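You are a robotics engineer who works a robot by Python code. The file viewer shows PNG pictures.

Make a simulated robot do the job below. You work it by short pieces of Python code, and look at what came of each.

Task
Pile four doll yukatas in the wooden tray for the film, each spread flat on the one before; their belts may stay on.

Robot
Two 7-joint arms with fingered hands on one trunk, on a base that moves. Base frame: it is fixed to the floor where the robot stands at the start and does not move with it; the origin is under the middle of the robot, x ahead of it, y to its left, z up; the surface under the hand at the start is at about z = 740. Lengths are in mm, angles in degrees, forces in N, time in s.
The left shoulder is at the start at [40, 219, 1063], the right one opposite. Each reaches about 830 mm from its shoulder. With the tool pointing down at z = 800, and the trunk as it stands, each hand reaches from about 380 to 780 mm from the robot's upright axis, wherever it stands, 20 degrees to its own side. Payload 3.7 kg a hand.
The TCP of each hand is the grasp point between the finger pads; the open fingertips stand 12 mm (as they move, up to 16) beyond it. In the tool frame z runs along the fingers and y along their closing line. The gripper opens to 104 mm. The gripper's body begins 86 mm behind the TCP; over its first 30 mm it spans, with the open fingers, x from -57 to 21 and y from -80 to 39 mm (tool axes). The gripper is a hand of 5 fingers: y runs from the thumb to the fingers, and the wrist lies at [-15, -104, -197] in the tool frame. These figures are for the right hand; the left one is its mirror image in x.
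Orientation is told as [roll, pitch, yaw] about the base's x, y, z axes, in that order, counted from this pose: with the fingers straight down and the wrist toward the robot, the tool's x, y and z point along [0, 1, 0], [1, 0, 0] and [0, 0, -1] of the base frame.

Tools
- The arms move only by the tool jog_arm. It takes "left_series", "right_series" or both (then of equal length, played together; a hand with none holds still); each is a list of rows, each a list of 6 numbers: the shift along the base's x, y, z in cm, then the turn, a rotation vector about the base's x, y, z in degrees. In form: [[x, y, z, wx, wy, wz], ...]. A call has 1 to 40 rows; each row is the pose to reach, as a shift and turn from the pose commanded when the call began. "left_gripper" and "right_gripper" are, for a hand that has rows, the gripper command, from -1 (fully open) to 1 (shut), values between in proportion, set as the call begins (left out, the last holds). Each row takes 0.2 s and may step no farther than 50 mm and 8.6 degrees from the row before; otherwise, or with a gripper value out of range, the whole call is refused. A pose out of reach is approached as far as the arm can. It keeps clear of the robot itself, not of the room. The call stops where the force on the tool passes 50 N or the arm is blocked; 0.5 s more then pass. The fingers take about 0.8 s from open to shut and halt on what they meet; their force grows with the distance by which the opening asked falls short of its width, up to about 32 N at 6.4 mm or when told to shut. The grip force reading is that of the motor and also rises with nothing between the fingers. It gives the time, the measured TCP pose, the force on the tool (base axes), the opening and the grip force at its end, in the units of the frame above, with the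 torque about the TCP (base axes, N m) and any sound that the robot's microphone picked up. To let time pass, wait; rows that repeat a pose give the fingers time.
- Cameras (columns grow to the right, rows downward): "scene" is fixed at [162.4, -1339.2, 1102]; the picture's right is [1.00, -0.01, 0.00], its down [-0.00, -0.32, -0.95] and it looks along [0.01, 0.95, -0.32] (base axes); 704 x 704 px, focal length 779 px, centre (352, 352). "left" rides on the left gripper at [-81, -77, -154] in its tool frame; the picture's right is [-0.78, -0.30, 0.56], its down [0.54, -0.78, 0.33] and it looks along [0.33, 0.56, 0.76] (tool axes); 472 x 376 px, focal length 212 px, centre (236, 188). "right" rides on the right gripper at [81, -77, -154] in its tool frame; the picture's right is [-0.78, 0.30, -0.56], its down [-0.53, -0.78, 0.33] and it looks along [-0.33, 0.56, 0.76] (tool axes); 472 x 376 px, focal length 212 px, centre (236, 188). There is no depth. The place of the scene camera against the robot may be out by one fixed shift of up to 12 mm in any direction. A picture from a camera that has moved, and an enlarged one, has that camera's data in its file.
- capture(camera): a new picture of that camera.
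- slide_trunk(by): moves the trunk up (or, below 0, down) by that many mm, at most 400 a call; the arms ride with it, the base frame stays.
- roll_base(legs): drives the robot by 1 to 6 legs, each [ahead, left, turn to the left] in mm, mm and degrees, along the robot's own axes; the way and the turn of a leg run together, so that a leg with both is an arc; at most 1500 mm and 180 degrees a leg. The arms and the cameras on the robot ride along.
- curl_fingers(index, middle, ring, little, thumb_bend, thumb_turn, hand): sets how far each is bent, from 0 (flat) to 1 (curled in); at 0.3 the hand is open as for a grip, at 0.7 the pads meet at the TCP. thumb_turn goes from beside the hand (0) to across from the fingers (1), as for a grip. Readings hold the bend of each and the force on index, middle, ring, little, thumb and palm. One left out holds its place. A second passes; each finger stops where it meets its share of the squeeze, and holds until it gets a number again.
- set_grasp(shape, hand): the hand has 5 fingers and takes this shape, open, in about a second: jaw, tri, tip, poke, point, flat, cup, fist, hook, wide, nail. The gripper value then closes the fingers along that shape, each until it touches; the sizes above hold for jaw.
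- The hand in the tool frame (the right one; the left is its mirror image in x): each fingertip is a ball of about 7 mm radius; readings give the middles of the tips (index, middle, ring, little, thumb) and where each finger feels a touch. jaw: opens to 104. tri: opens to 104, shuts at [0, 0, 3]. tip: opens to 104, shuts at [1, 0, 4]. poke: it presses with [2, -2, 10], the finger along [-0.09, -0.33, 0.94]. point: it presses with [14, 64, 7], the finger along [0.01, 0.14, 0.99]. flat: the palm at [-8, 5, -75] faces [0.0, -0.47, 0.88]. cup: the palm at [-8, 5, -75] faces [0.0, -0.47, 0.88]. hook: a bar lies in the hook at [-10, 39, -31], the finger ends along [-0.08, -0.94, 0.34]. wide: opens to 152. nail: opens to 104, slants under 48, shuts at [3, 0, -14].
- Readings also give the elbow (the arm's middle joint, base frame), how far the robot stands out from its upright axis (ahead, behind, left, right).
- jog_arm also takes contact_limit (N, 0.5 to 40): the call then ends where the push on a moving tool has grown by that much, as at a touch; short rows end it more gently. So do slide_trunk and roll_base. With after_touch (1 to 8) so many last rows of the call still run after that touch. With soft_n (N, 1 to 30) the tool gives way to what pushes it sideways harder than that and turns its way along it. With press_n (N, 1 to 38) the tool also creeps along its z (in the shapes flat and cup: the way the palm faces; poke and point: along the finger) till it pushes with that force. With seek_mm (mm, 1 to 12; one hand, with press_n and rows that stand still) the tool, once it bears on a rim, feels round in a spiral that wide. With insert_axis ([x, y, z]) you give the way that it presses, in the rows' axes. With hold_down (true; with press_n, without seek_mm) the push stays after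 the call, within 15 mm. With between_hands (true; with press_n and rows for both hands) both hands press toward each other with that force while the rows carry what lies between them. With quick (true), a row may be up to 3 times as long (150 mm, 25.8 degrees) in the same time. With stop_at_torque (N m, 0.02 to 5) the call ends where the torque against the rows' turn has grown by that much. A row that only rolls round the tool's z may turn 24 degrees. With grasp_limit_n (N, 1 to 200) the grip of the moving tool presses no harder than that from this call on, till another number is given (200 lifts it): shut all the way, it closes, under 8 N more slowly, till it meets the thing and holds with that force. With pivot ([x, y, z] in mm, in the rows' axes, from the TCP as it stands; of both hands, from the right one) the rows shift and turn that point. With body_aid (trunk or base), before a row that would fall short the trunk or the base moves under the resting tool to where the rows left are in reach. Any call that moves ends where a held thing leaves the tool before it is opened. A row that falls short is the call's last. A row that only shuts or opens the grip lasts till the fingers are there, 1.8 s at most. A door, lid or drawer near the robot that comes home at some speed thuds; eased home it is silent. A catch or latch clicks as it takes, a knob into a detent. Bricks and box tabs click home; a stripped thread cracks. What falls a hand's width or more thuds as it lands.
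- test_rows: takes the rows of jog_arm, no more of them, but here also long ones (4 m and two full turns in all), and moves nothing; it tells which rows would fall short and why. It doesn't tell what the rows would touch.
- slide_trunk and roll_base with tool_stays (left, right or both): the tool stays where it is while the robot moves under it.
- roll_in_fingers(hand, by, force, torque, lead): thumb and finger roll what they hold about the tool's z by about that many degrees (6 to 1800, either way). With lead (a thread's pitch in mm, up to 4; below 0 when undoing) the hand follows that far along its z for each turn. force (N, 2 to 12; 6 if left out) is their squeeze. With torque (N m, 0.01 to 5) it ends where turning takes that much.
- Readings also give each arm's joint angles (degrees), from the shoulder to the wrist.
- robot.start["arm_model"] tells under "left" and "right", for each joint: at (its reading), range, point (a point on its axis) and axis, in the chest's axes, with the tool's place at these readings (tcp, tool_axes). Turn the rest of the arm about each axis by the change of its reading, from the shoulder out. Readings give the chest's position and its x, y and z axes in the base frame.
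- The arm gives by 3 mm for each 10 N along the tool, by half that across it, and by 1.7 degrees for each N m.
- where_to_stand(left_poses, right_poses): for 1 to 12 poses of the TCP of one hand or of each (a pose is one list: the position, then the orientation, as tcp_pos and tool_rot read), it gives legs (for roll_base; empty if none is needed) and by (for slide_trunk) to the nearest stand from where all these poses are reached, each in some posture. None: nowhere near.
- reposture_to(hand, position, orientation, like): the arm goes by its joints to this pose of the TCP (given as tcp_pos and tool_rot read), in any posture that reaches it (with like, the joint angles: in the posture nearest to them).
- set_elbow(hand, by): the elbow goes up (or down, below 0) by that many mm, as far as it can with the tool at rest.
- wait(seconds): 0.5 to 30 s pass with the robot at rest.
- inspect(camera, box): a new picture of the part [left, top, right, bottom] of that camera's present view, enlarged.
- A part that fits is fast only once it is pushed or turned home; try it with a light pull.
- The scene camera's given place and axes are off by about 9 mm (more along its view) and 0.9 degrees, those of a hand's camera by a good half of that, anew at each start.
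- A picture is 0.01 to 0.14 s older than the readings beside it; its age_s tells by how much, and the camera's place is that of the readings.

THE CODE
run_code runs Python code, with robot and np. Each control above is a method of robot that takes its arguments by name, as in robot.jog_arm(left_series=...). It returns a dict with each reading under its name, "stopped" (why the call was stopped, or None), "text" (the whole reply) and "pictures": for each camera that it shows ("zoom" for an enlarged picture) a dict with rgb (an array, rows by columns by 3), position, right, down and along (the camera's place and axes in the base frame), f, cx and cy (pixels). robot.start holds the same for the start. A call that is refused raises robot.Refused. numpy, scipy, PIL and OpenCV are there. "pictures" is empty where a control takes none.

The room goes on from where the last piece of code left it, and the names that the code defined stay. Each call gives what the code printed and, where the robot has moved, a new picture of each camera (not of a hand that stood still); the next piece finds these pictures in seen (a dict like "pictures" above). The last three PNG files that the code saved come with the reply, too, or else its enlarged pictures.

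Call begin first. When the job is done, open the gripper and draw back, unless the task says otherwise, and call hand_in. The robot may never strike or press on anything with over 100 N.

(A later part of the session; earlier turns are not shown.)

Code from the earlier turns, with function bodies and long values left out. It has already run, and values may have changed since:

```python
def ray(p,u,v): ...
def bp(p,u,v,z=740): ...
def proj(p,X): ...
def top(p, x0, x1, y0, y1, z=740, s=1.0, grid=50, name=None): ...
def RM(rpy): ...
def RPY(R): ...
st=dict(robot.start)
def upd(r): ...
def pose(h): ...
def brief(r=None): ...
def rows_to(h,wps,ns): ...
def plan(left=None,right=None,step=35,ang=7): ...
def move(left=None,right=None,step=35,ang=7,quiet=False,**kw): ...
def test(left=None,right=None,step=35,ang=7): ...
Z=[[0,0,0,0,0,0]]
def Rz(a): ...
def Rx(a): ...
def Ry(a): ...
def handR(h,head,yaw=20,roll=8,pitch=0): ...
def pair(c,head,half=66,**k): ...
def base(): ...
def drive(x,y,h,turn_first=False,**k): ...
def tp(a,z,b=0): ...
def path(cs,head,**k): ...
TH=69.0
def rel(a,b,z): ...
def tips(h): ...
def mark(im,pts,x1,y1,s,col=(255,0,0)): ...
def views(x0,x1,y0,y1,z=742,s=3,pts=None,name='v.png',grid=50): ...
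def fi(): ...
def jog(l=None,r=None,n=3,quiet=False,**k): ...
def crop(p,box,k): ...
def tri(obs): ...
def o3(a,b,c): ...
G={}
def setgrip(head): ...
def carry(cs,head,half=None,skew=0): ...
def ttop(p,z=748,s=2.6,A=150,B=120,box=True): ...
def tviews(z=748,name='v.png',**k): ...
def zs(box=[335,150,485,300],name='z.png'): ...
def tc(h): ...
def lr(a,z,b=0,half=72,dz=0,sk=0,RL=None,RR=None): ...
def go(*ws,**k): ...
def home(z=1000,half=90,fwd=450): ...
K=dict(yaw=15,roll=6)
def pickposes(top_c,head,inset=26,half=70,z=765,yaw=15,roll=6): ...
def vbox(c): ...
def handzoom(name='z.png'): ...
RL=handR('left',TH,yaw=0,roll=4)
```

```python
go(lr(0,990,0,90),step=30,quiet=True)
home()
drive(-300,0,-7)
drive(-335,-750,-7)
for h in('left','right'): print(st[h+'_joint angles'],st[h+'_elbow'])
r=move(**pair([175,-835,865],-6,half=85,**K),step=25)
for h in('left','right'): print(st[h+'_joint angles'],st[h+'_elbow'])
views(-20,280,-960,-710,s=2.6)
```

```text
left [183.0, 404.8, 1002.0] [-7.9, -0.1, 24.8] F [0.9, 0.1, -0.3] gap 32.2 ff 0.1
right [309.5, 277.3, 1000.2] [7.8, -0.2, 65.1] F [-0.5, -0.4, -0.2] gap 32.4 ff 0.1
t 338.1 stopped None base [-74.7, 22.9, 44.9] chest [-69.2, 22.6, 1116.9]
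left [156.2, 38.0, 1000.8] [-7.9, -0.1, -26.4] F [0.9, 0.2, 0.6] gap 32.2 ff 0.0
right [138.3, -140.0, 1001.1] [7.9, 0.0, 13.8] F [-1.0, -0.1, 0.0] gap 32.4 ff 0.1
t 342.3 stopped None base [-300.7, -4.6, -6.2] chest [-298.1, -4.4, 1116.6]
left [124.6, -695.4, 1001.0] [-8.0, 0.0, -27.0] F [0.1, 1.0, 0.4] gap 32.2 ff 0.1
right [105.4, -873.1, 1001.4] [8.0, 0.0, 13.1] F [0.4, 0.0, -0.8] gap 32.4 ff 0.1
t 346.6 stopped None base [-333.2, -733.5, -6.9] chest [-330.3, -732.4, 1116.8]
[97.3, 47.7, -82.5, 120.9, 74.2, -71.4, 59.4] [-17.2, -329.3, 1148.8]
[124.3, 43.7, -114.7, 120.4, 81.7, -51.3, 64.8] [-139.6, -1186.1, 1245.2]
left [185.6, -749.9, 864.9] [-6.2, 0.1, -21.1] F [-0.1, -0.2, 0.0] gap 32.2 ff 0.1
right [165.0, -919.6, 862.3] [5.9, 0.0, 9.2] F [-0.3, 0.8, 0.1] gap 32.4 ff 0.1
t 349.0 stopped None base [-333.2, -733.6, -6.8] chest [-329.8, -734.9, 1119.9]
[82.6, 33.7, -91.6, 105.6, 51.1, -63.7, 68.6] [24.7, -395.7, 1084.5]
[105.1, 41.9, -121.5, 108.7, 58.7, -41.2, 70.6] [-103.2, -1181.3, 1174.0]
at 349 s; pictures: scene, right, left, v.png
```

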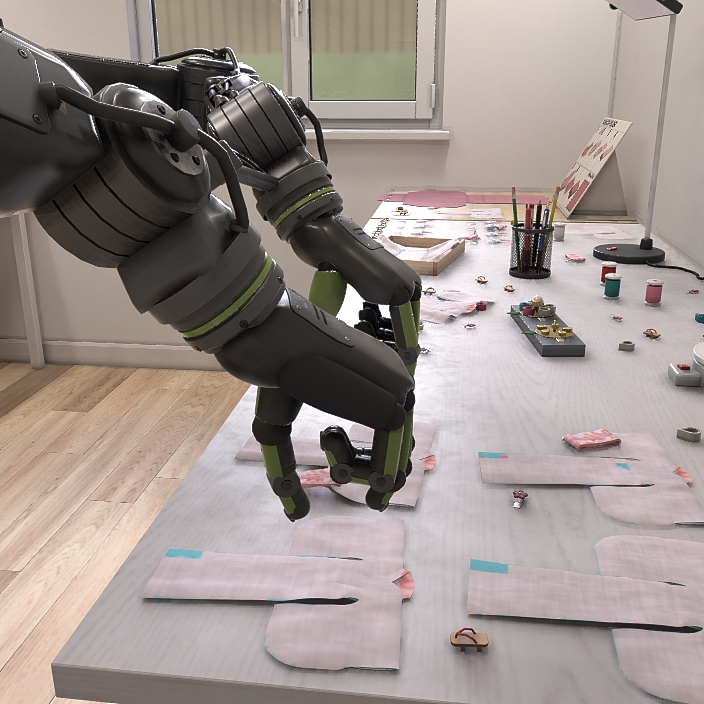

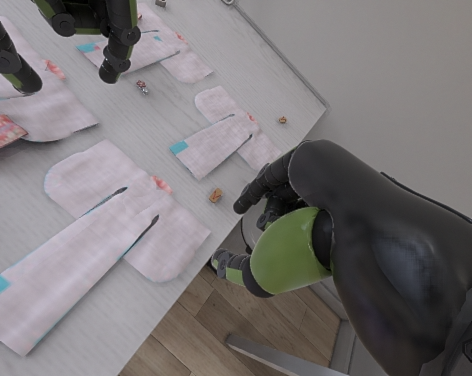

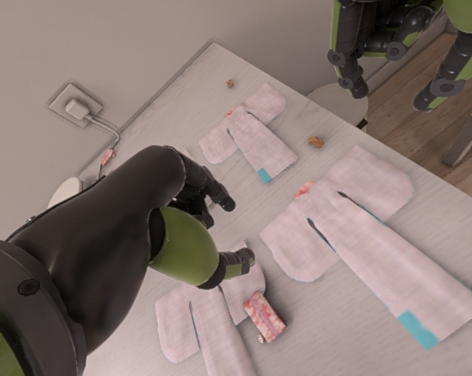

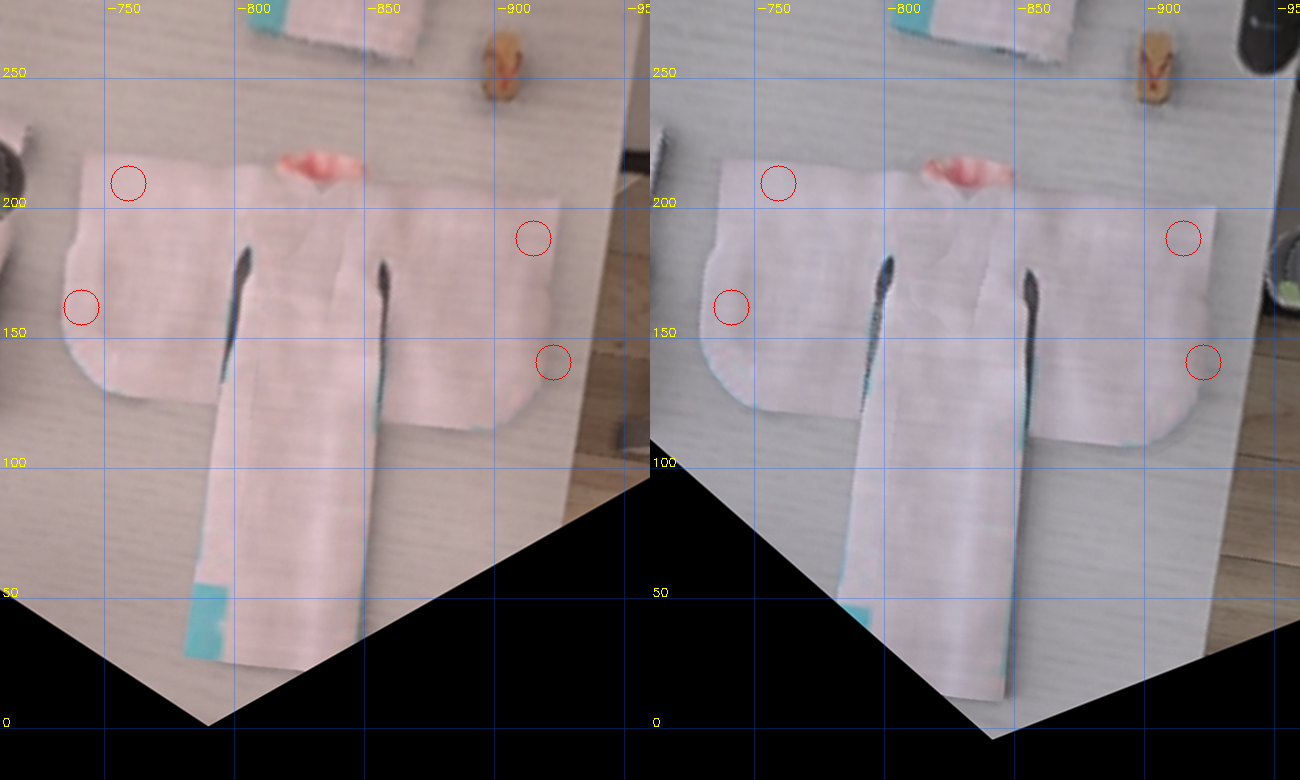

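```python
def pp(c,hd,z,inset=27,half=70,lp=0.9):
    P=pickposes(c,hd,z=z,inset=inset,half=half); P['left']=(P['left'][0],P['left'][1]@Rx(lp)); return P
Yc=(211,-833);Yh=-5.6
move(**pp(Yc,Yh,790),step=15,quiet=True,left_gripper=0.42,right_gripper=0.42)
move(**pp(Yc,Yh,759),step=5,contact_limit=3)
r=upd(robot.jog_arm(left_series=Z*13,right_series=Z*13,press_n=4)); brief(); fi()
views(*vbox(Yc),s=2.8,name='v0.png')
r=upd(robot.jog_arm(left_series=Z*9,right_series=Z*9,press_n=4,left_gripper=1,right_gripper=1,grasp_limit_n=6)); brief(); fi()
handzoom('z0.png'); views(*vbox(Yc),s=2.8)
```

```text
left [190.6, -761.6, 759.0] [-6.0, -0.2, -20.4] F [-0.3, 0.7, -0.2] gap 29.8 ff 0.1
right [175.5, -900.1, 759.7] [5.8, -0.8, 9.4] F [0.8, 0.5, -0.4] gap 29.3 ff 0.0
t 353.0 stopped None base [-333.2, -733.6, -6.8] chest [-327.7, -734.3, 1116.9]
left [190.0, -762.4, 754.1] [-6.0, -0.3, -20.7] F [0.4, 0.4, 3.3] gap 30.4 ff 0.1
right [176.3, -898.0, 753.2] [6.0, -0.7, 9.2] F [-0.2, -0.1, 6.3] gap 29.8 ff 0.0
t 356.2 stopped None base [-333.2, -733.6, -6.9] chest [-330.1, -734.4, 1118.0]
left [0.25, 0.16, 2.99] [0.0, 0.0, 0.1, 0.1, 0.0, 0.0] [0.4, 22.0, 3.8] [-0.2, -22.7, 2.9]
right [-0.05, -0.26, 2.68] [0.0, 0.0, 0.0, 0.0, 0.0, 0.0] [1.0, 23.2, 4.4] [0.3, -22.5, 3.0]
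left [189.8, -762.7, 754.5] [-6.1, -0.3, -20.7] F [0.8, 0.0, 4.3] gap 0.0 ff 5.8
right [176.0, -897.8, 753.7] [6.1, -0.8, 9.3] F [0.0, 0.2, 3.9] gap 0.0 ff 6.0
t 358.5 stopped None base [-333.2, -733.6, -6.8] chest [-330.1, -734.4, 1118.0]
left [-0.36, 0.09, 4.31] [0.0, 0.1, 0.0, 0.0, 0.1, 0.0] [-1.7, 4.3, 4.7] [-0.1, -10.2, 2.3]
right [-0.41, 0.15, 4.28] [0.0, 0.0, 0.0, 0.1, 0.0, 0.1] [1.7, 3.1, 3.8] [0.2, -5.9, 4.6]
at 362 s; pictures: scene, right, left, v0.png, z0.png, v.png
```

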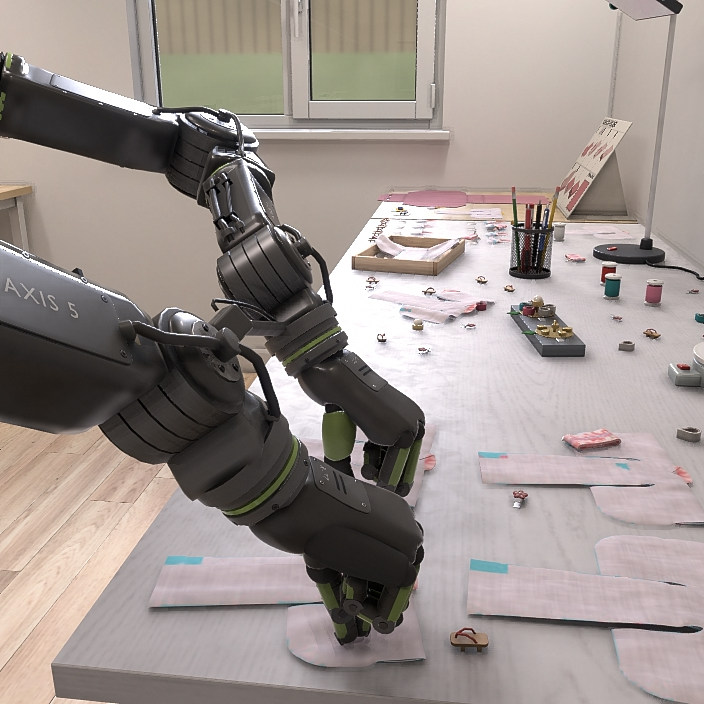

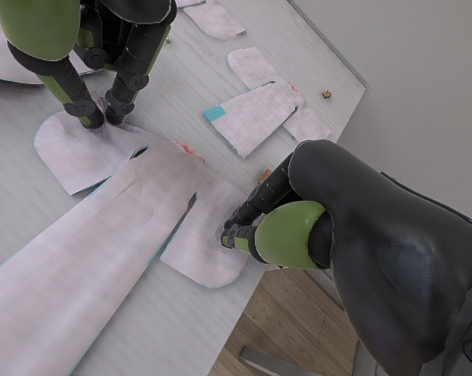

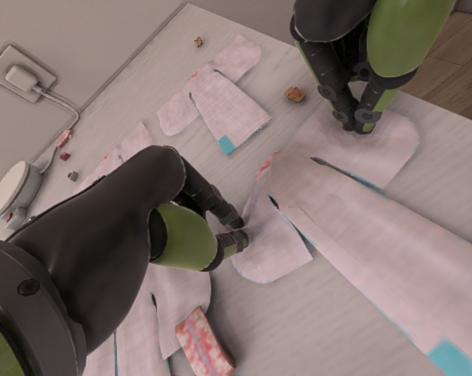

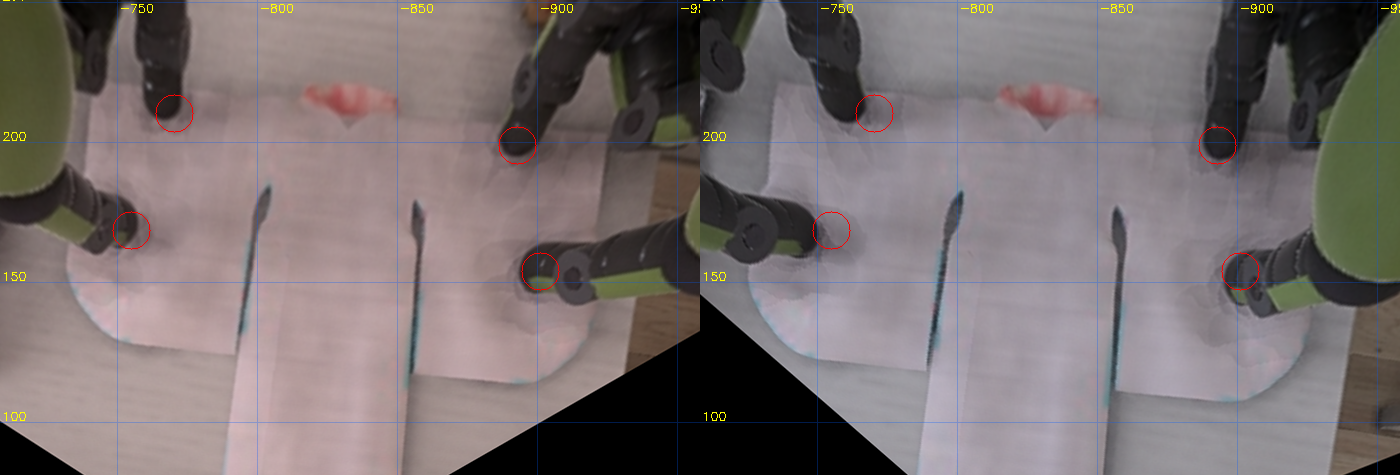

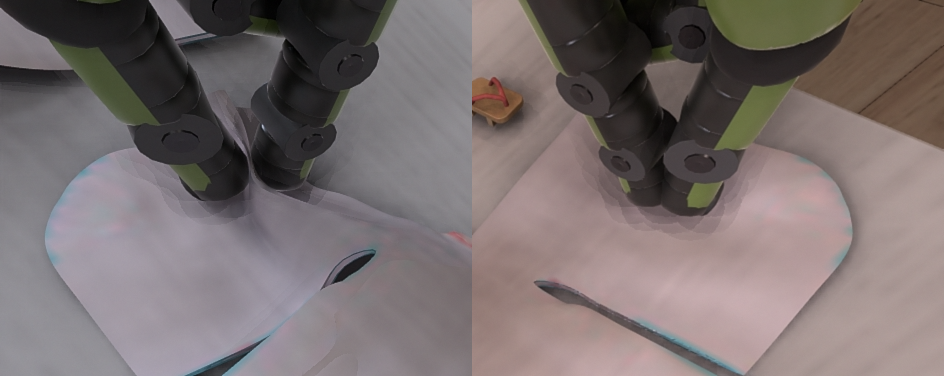

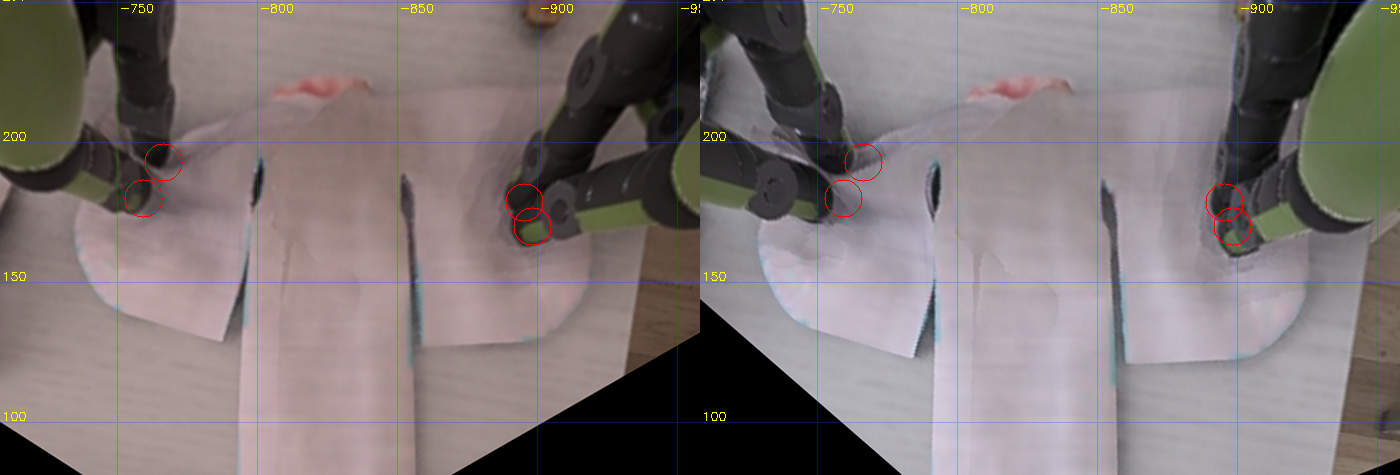

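```python
jog([0,0,5],[0,0,16],n=4,quiet=True)
RR=handR('right',0,yaw=13,roll=6)@Rx(0.2)
move(right=([192,-893,768],RR),step=5,ang=2,right_gripper=0.42,quiet=True)
r=upd(robot.jog_arm(right_series=Z*4))
move(right=([192,-893,758],RR),step=4,quiet=True)
r=upd(robot.jog_arm(right_series=Z*12,press_n=4)); brief(); fi()
views(*vbox(Yc),s=2.8,name='v0.png')
r=upd(robot.jog_arm(right_series=Z*9,press_n=4,right_gripper=1,grasp_limit_n=6)); brief(); fi()
handzoom(); views(*vbox(Yc),s=2.8)
```

```text
left [190.4, -762.6, 756.1] [-6.0, -0.4, -20.5] F [0.6, 0.1, -0.3] gap 0.0 ff 5.7
right [191.3, -888.9, 752.9] [5.9, 0.5, 13.2] F [-0.6, 0.2, 3.5] gap 30.4 ff 0.0
t 370.9 stopped None base [-333.2, -733.6, -6.8] chest [-329.0, -734.5, 1118.4]
left [-0.05, 0.03, 0.07] [0.1, 0.0, 0.1, 0.0, 0.0, 0.1] [-1.7, 4.3, 4.7] [-0.1, -10.2, 2.3]
right [-0.23, -0.45, 2.83] [0.0, 0.0, 0.1, 0.1, 0.1, 0.0] [0.0, 22.3, 3.9] [-0.1, -22.5, 2.5]
left [190.4, -762.7, 756.2] [-6.0, -0.4, -20.5] F [-0.5, 0.1, -0.2] gap 0.0 ff 5.9
right [191.8, -888.9, 753.4] [6.0, 0.5, 13.2] F [0.0, 0.0, 4.0] gap 0.0 ff 5.5
t 373.2 stopped None base [-333.2, -733.6, -6.8] chest [-328.8, -734.6, 1118.4]
left [0.12, -0.08, -0.13] [0.1, 0.0, 0.0, 0.1, 0.0, 0.0] [-1.7, 4.3, 4.7] [1.7, -10.2, 2.9]
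right [0.1, -0.19, 4.37] [0.1, 0.0, 0.0, 0.1, 0.0, 0.0] [1.4, 6.3, 4.5] [-0.4, -9.7, 4.1]
at 373 s; pictures: scene, right, left, v0.png, z.png, v.png
```

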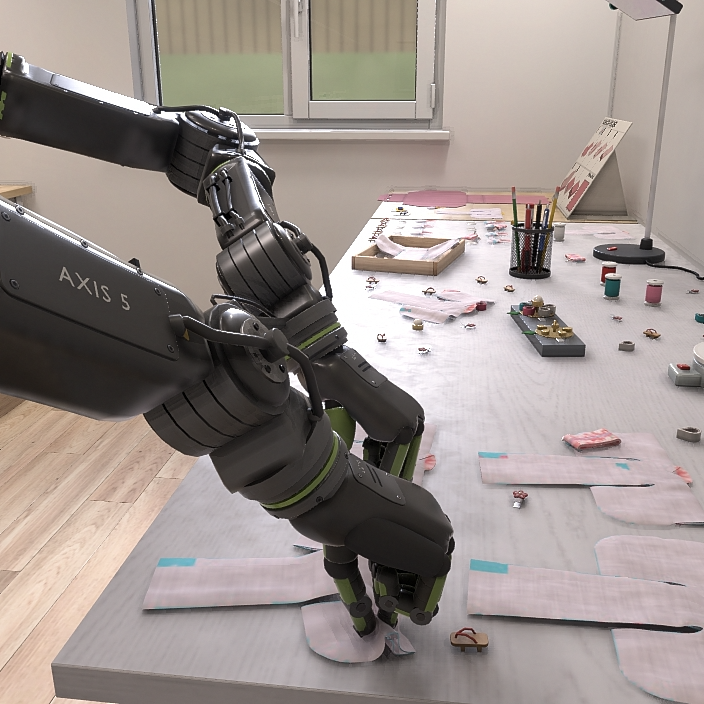

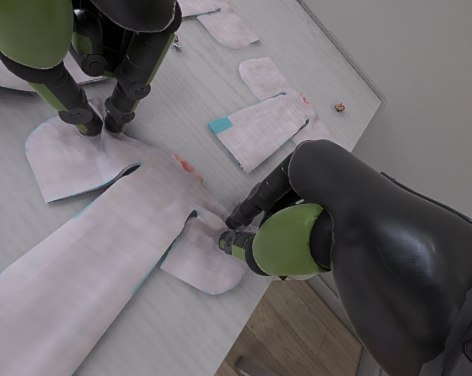

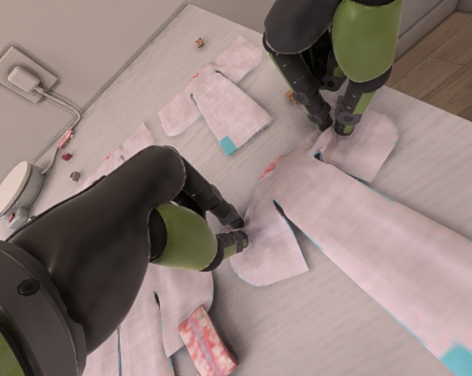

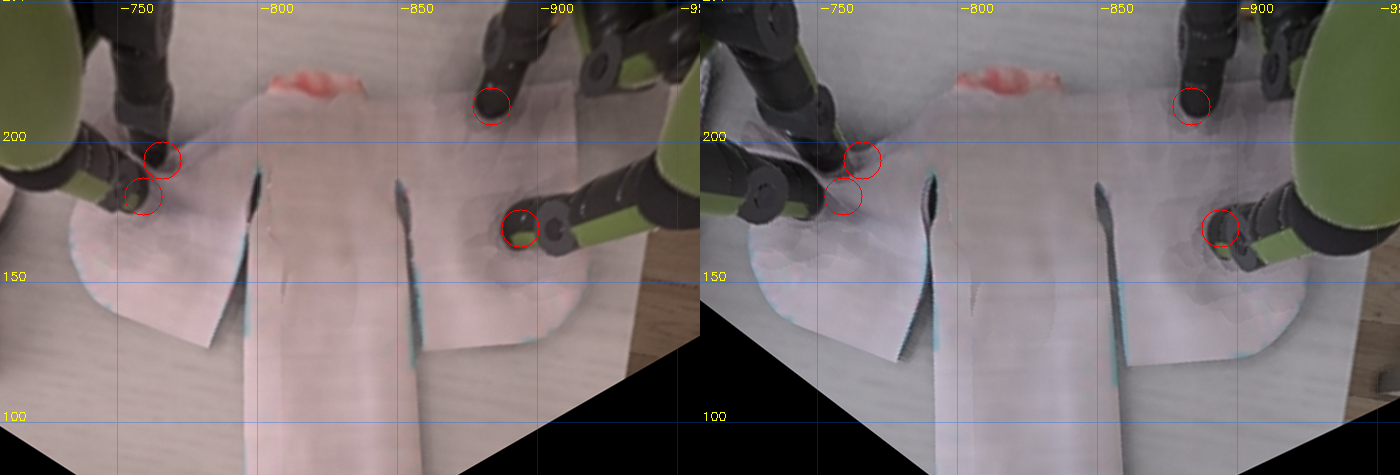

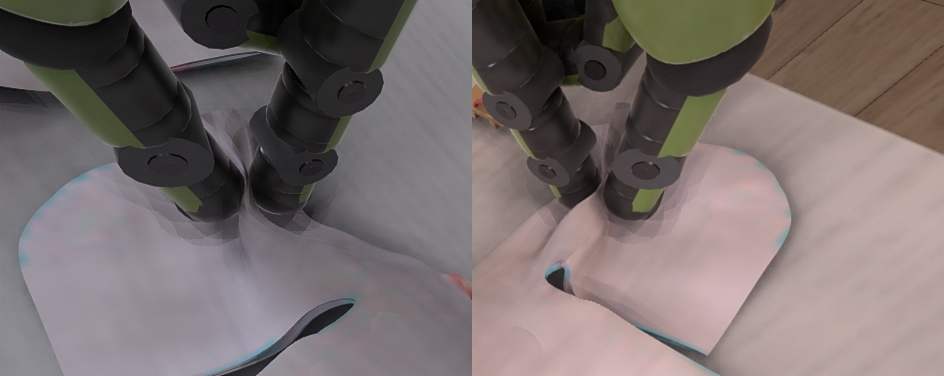

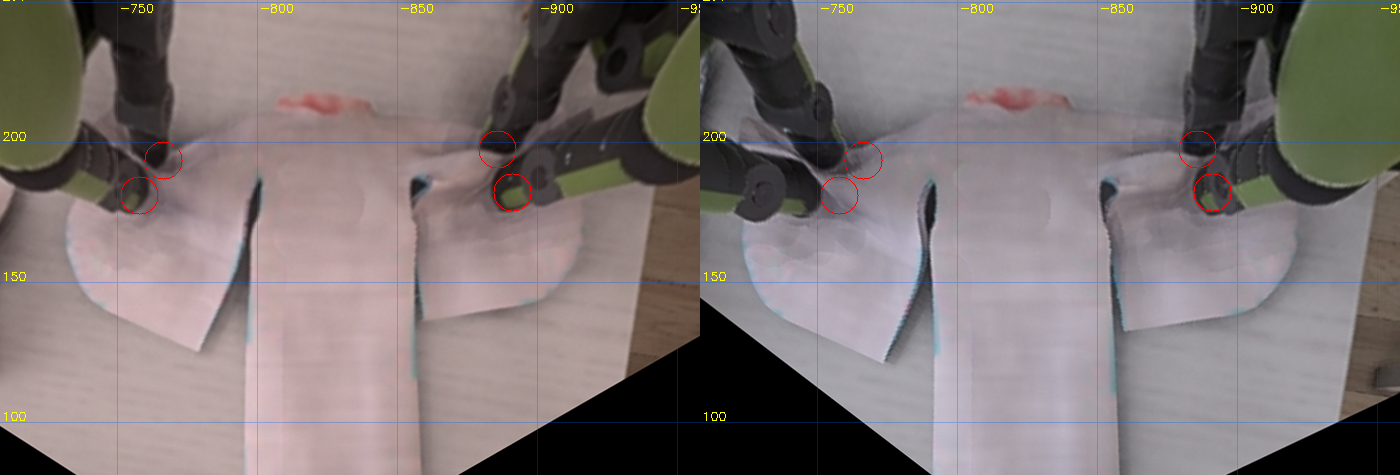

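```python
move(left=[([188,-762,775],None),([172,-761,815],None)],right=[([189,-890,775],None),([173,-891,815],None)],step=5); fi()
move(left=[([140,-761,880],None),([115,-761,965],None)],right=[([141,-891,880],None),([116,-891,965],None)],step=10); fi()
```

```text
left [171.3, -758.9, 816.5] [-6.0, -0.4, -20.5] F [-0.4, 0.4, 0.6] gap 0.0 ff 6.1
right [171.6, -891.5, 812.9] [5.9, 0.6, 13.2] F [0.1, -0.1, 0.0] gap 0.0 ff 5.8
t 376.4 stopped None base [-333.2, -733.6, -6.8] chest [-328.4, -733.9, 1116.4]
left [0.12, -0.08, -0.13] [0.1, 0.0, 0.0, 0.0, 0.0, 0.1] [-1.7, 4.3, 4.7] [1.7, -10.2, 2.9]
right [0.1, -0.19, 4.37] [0.0, 0.0, 0.1, 0.0, 0.0, 0.0] [1.4, 6.3, 4.5] [0.4, -8.7, 3.8]
left [115.8, -762.2, 964.8] [-6.0, -0.4, -20.5] F [1.5, 0.3, 0.7] gap 0.0 ff 5.9
right [116.8, -892.7, 965.9] [6.0, 0.6, 13.2] F [-0.4, 0.3, 0.1] gap 0.0 ff 5.8
t 381.0 stopped None base [-333.2, -733.6, -6.8] chest [-328.4, -734.2, 1115.4]
left [0.12, -0.08, -0.13] [0.0, 0.0, 0.0, 0.0, 0.0, 0.0] [-1.7, 4.3, 4.7] [1.7, -10.2, 2.9]
right [0.1, -0.19, 4.37] [0.1, 0.0, 0.0, 0.1, 0.0, 0.1] [1.4, 6.3, 4.5] [0.4, -8.7, 3.8]
at 382 s; pictures: scene, right, left
```

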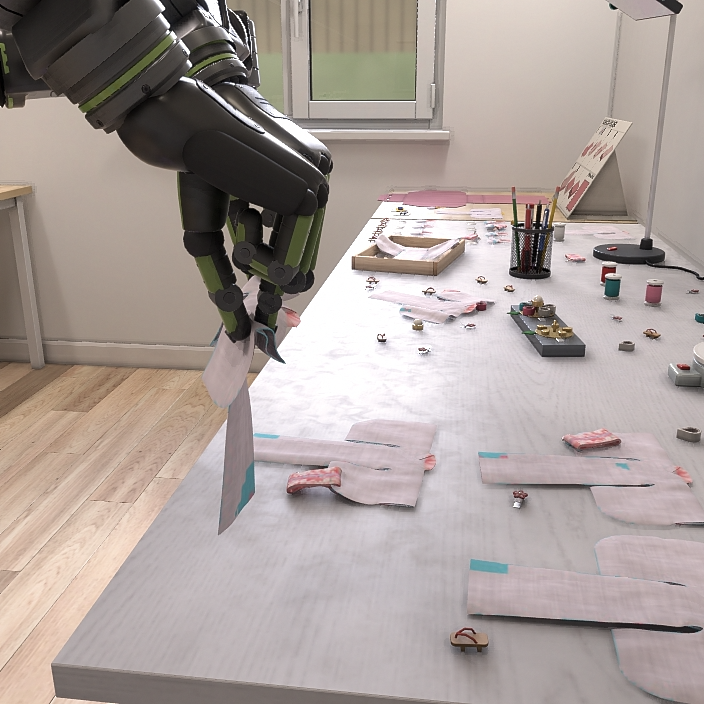

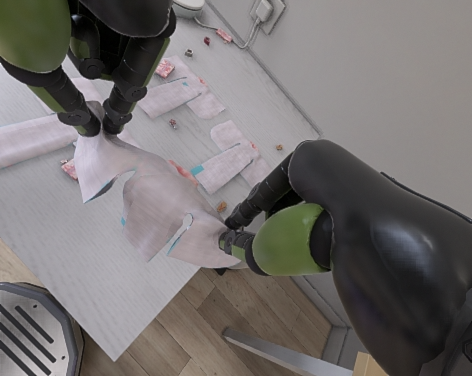

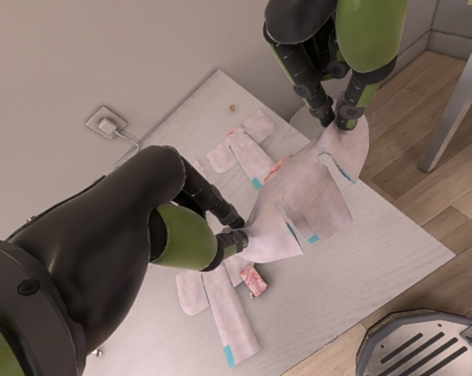

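```python
setgrip(0); print(G['half'])
r=move(**carry([rel(455,-30,1010)],-3,half=65),step=15)
drive(-290,-200,-7)
drive(-130,10,-7)
drive(-130,10,45)
drive(-75,25,45)
r=move(**carry([tp(-75,990)],TH,half=65),step=12,ang=3)
for h in('left','right'): print(st[h+'_joint angles'],st[h+'_elbow'])
r=move(**carry([tp(-75,950)],TH,half=65),step=10,ang=3)
tviews(775); zs();
```

```text
65.25191568069094
left [118.1, -751.7, 1008.7] [-6.1, -0.1, -23.3] F [0.2, 0.2, -0.3] gap 0.0 ff 6.5
right [112.2, -880.2, 1009.7] [5.9, 0.7, 10.3] F [0.2, 0.3, -0.6] gap 0.0 ff 5.7
t 382.8 stopped None base [-333.2, -733.6, -6.8] chest [-328.5, -733.9, 1115.3]
left [164.5, -216.9, 1009.9] [-6.1, -0.1, -23.4] F [-0.3, -1.0, 0.3] gap 0.0 ff 6.2
right [159.1, -343.6, 1010.3] [5.9, 0.8, 10.2] F [-0.6, 0.0, 0.3] gap 0.0 ff 6.5
t 386.9 stopped None base [-288.3, -196.3, -6.8] chest [-284.8, -197.1, 1116.9]
left [320.4, -15.6, 1007.7] [-6.1, 0.0, -23.8] F [0.7, -0.7, -0.4] gap 0.0 ff 6.2
right [316.7, -142.2, 1009.0] [6.0, 0.7, 10.0] F [0.0, 0.2, -0.3] gap 0.0 ff 6.3
t 389.6 stopped None base [-128.2, 12.2, -7.5] chest [-125.6, 7.8, 1115.8]
left [161.3, 352.9, 1007.8] [-6.1, -0.1, 29.2] F [0.2, 0.0, -0.3] gap 0.0 ff 5.8
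right [259.2, 272.0, 1009.6] [5.9, 0.7, 62.8] F [0.1, -0.1, -0.2] gap 0.0 ff 5.7
t 392.8 stopped None base [-126.4, 10.8, 45.5] chest [-127.0, 9.6, 1116.8]
left [213.3, 367.2, 1008.3] [-6.0, 0.0, 29.2] F [-0.5, -0.6, 0.1] gap 0.0 ff 6.3
right [311.1, 284.7, 1008.9] [6.0, 0.7, 62.8] F [0.2, -0.2, 0.3] gap 0.0 ff 6.1
t 394.7 stopped None base [-78.9, 20.5, 45.4] chest [-74.2, 23.4, 1116.5]
left [226.1, 286.6, 991.1] [-6.2, -0.5, 48.4] F [0.1, -0.4, 0.0] gap 0.0 ff 6.2
right [349.8, 241.9, 991.1] [6.0, 0.3, 82.2] F [0.5, -1.5, 0.2] gap 0.0 ff 6.7
t 397.2 stopped None base [-79.1, 20.4, 45.4] chest [-75.5, 22.1, 1116.7]
[97.4, 16.1, -82.8, 120.1, 62.7, -99.2, 105.0] [-42.3, 469.5, 1160.8]
[118.6, 56.2, -111.3, 115.6, 96.2, -49.8, 25.0] [409.2, -156.6, 1201.7]
left [231.3, 288.3, 949.8] [-5.7, -0.3, 48.6] F [0.7, -0.3, 0.5] gap 0.0 ff 6.4
right [350.6, 239.9, 950.6] [6.1, 0.9, 82.1] F [0.0, -0.1, 0.3] gap 0.0 ff 6.1
t 399.0 stopped None base [-79.1, 20.4, 45.4] chest [-75.2, 22.1, 1116.4]
at 400 s; pictures: scene, right, left, v.png, z.png
```

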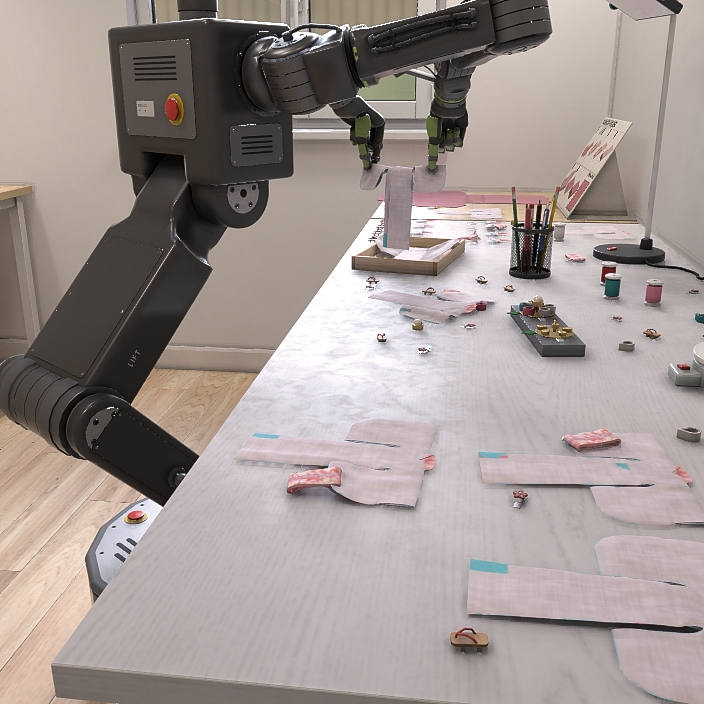

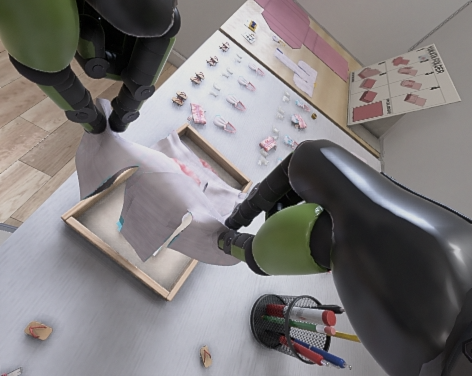

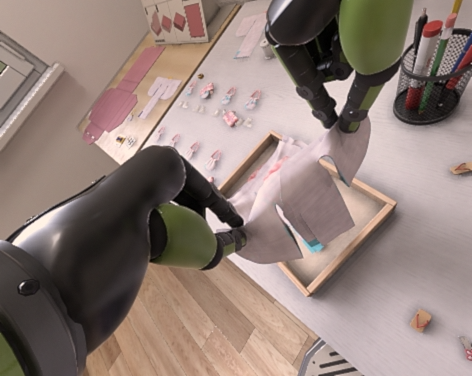

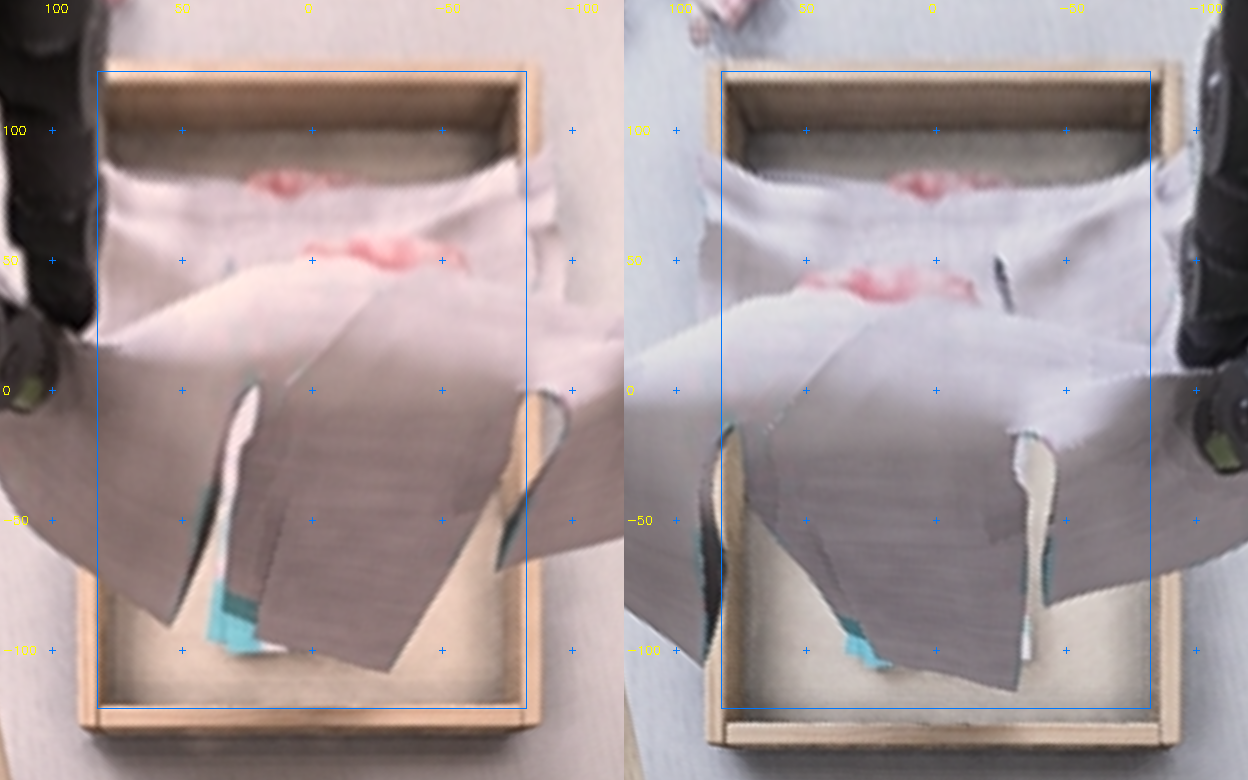

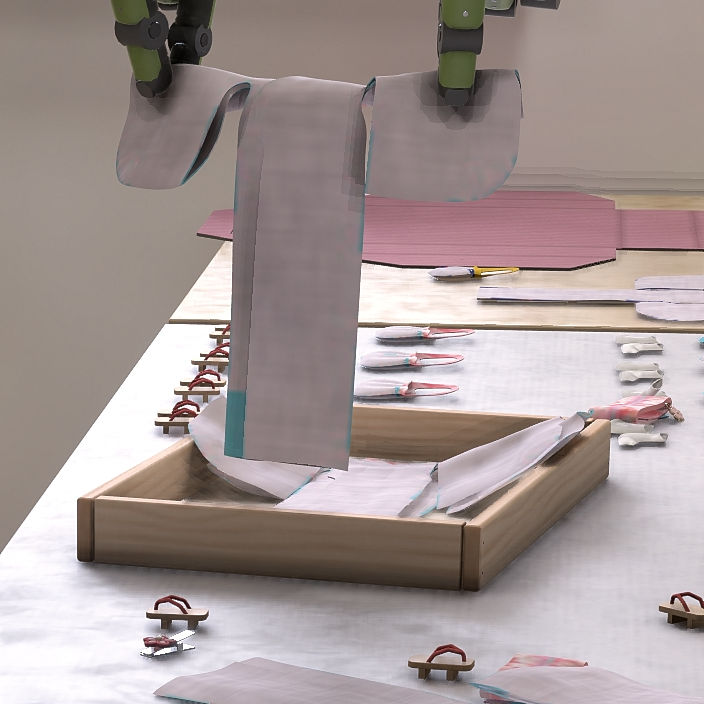

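```python
H2=65
go(lr(-73,935,-1,H2),lr(-71,916,-1,H2),lr(-51,904,-2,H2),lr(-21,880,-3,H2),lr(9,851,-4,H2),lr(34,826,-4,H2),step=8,quiet=True)
go(lr(48,813,-4,H2),lr(56,807,-4,H2),step=5,contact_limit=4)
print(tc('left'),tc('right'))
tviews(770); zs([340,170,480,290]);
```

```text
left [278.5, 407.9, 806.0] [-5.7, -0.3, 48.6] F [-0.8, -0.1, 0.2] gap 0.0 ff 5.9
right [398.8, 361.1, 808.0] [6.1, 0.9, 82.1] F [0.3, -0.5, -0.1] gap 0.0 ff 5.8
t 407.7 stopped None base [-79.1, 20.4, 45.4] chest [-73.1, 24.2, 1113.4]
[ 55.6  61.5 806. ] [ 55.  -67.6 808. ]
at 408 s; pictures: scene, right, left, v.png, z.png
```

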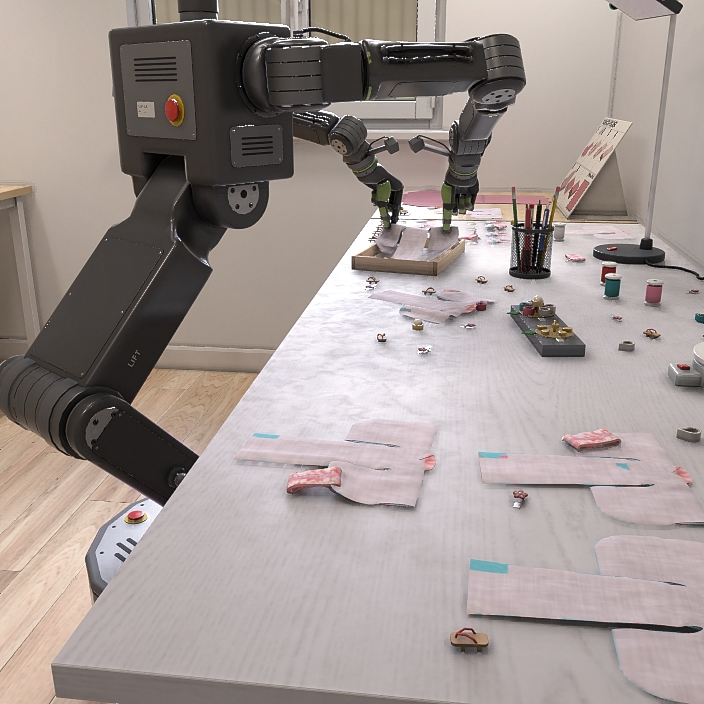

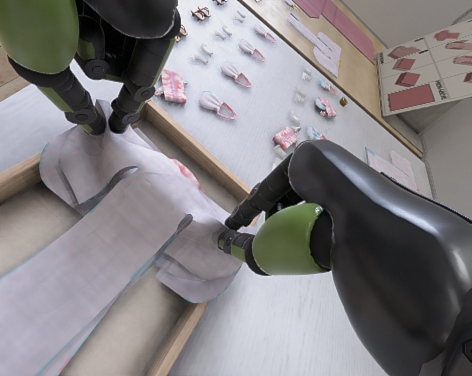

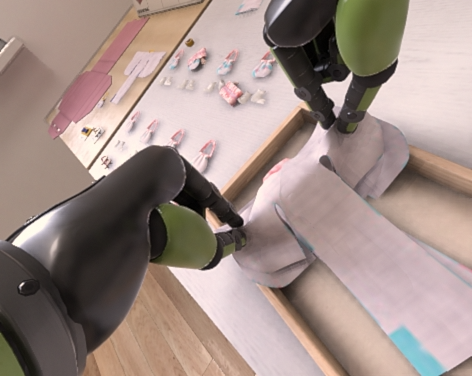

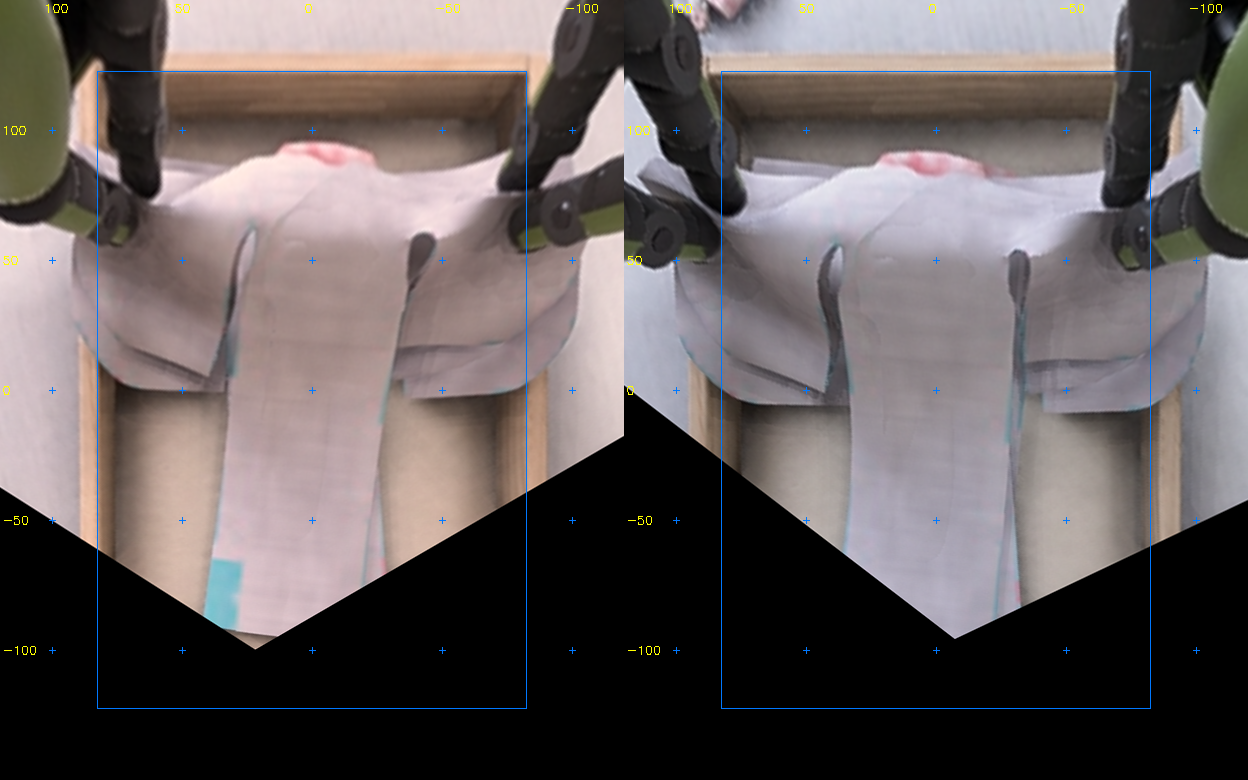

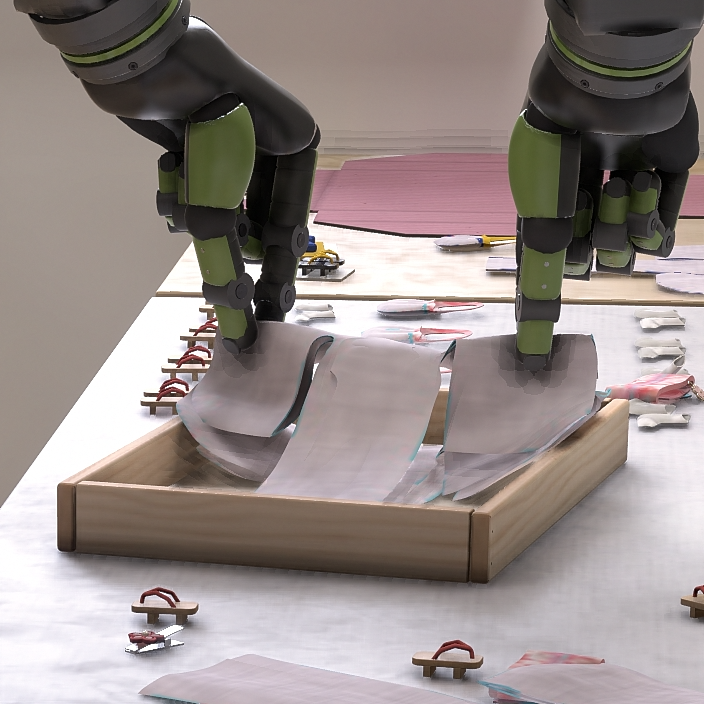

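```python
r=upd(robot.jog_arm(left_series=Z*7,right_series=Z*7,left_gripper=0.0,right_gripper=0.0)); brief()
jog([0,0,25],[0,0,25],n=5,quiet=True)
go(lr(30,875,0,90),step=15)
tviews(760); zs([340,190,480,290]);
```

```text
left [278.5, 408.2, 806.0] [-5.7, -0.3, 48.6] F [-0.1, -0.4, -0.3] gap 52.8 ff 0.0
right [398.6, 360.9, 808.2] [6.0, 0.8, 82.1] F [-0.6, 0.1, 0.8] gap 52.5 ff 0.1
t 410.1 stopped None base [-79.1, 20.4, 45.4] chest [-73.3, 23.9, 1113.4]
left [242.9, 393.3, 874.0] [-5.7, -0.3, 48.6] F [0.3, -0.8, 0.1] gap 52.8 ff 0.0
right [410.5, 330.6, 874.9] [6.0, 0.8, 82.1] F [-0.6, 0.2, -0.7] gap 52.5 ff 0.1
t 412.9 stopped None base [-79.1, 20.4, 45.4] chest [-74.7, 23.0, 1115.0]
at 413 s; pictures: scene, right, left, v.png, z.png
```

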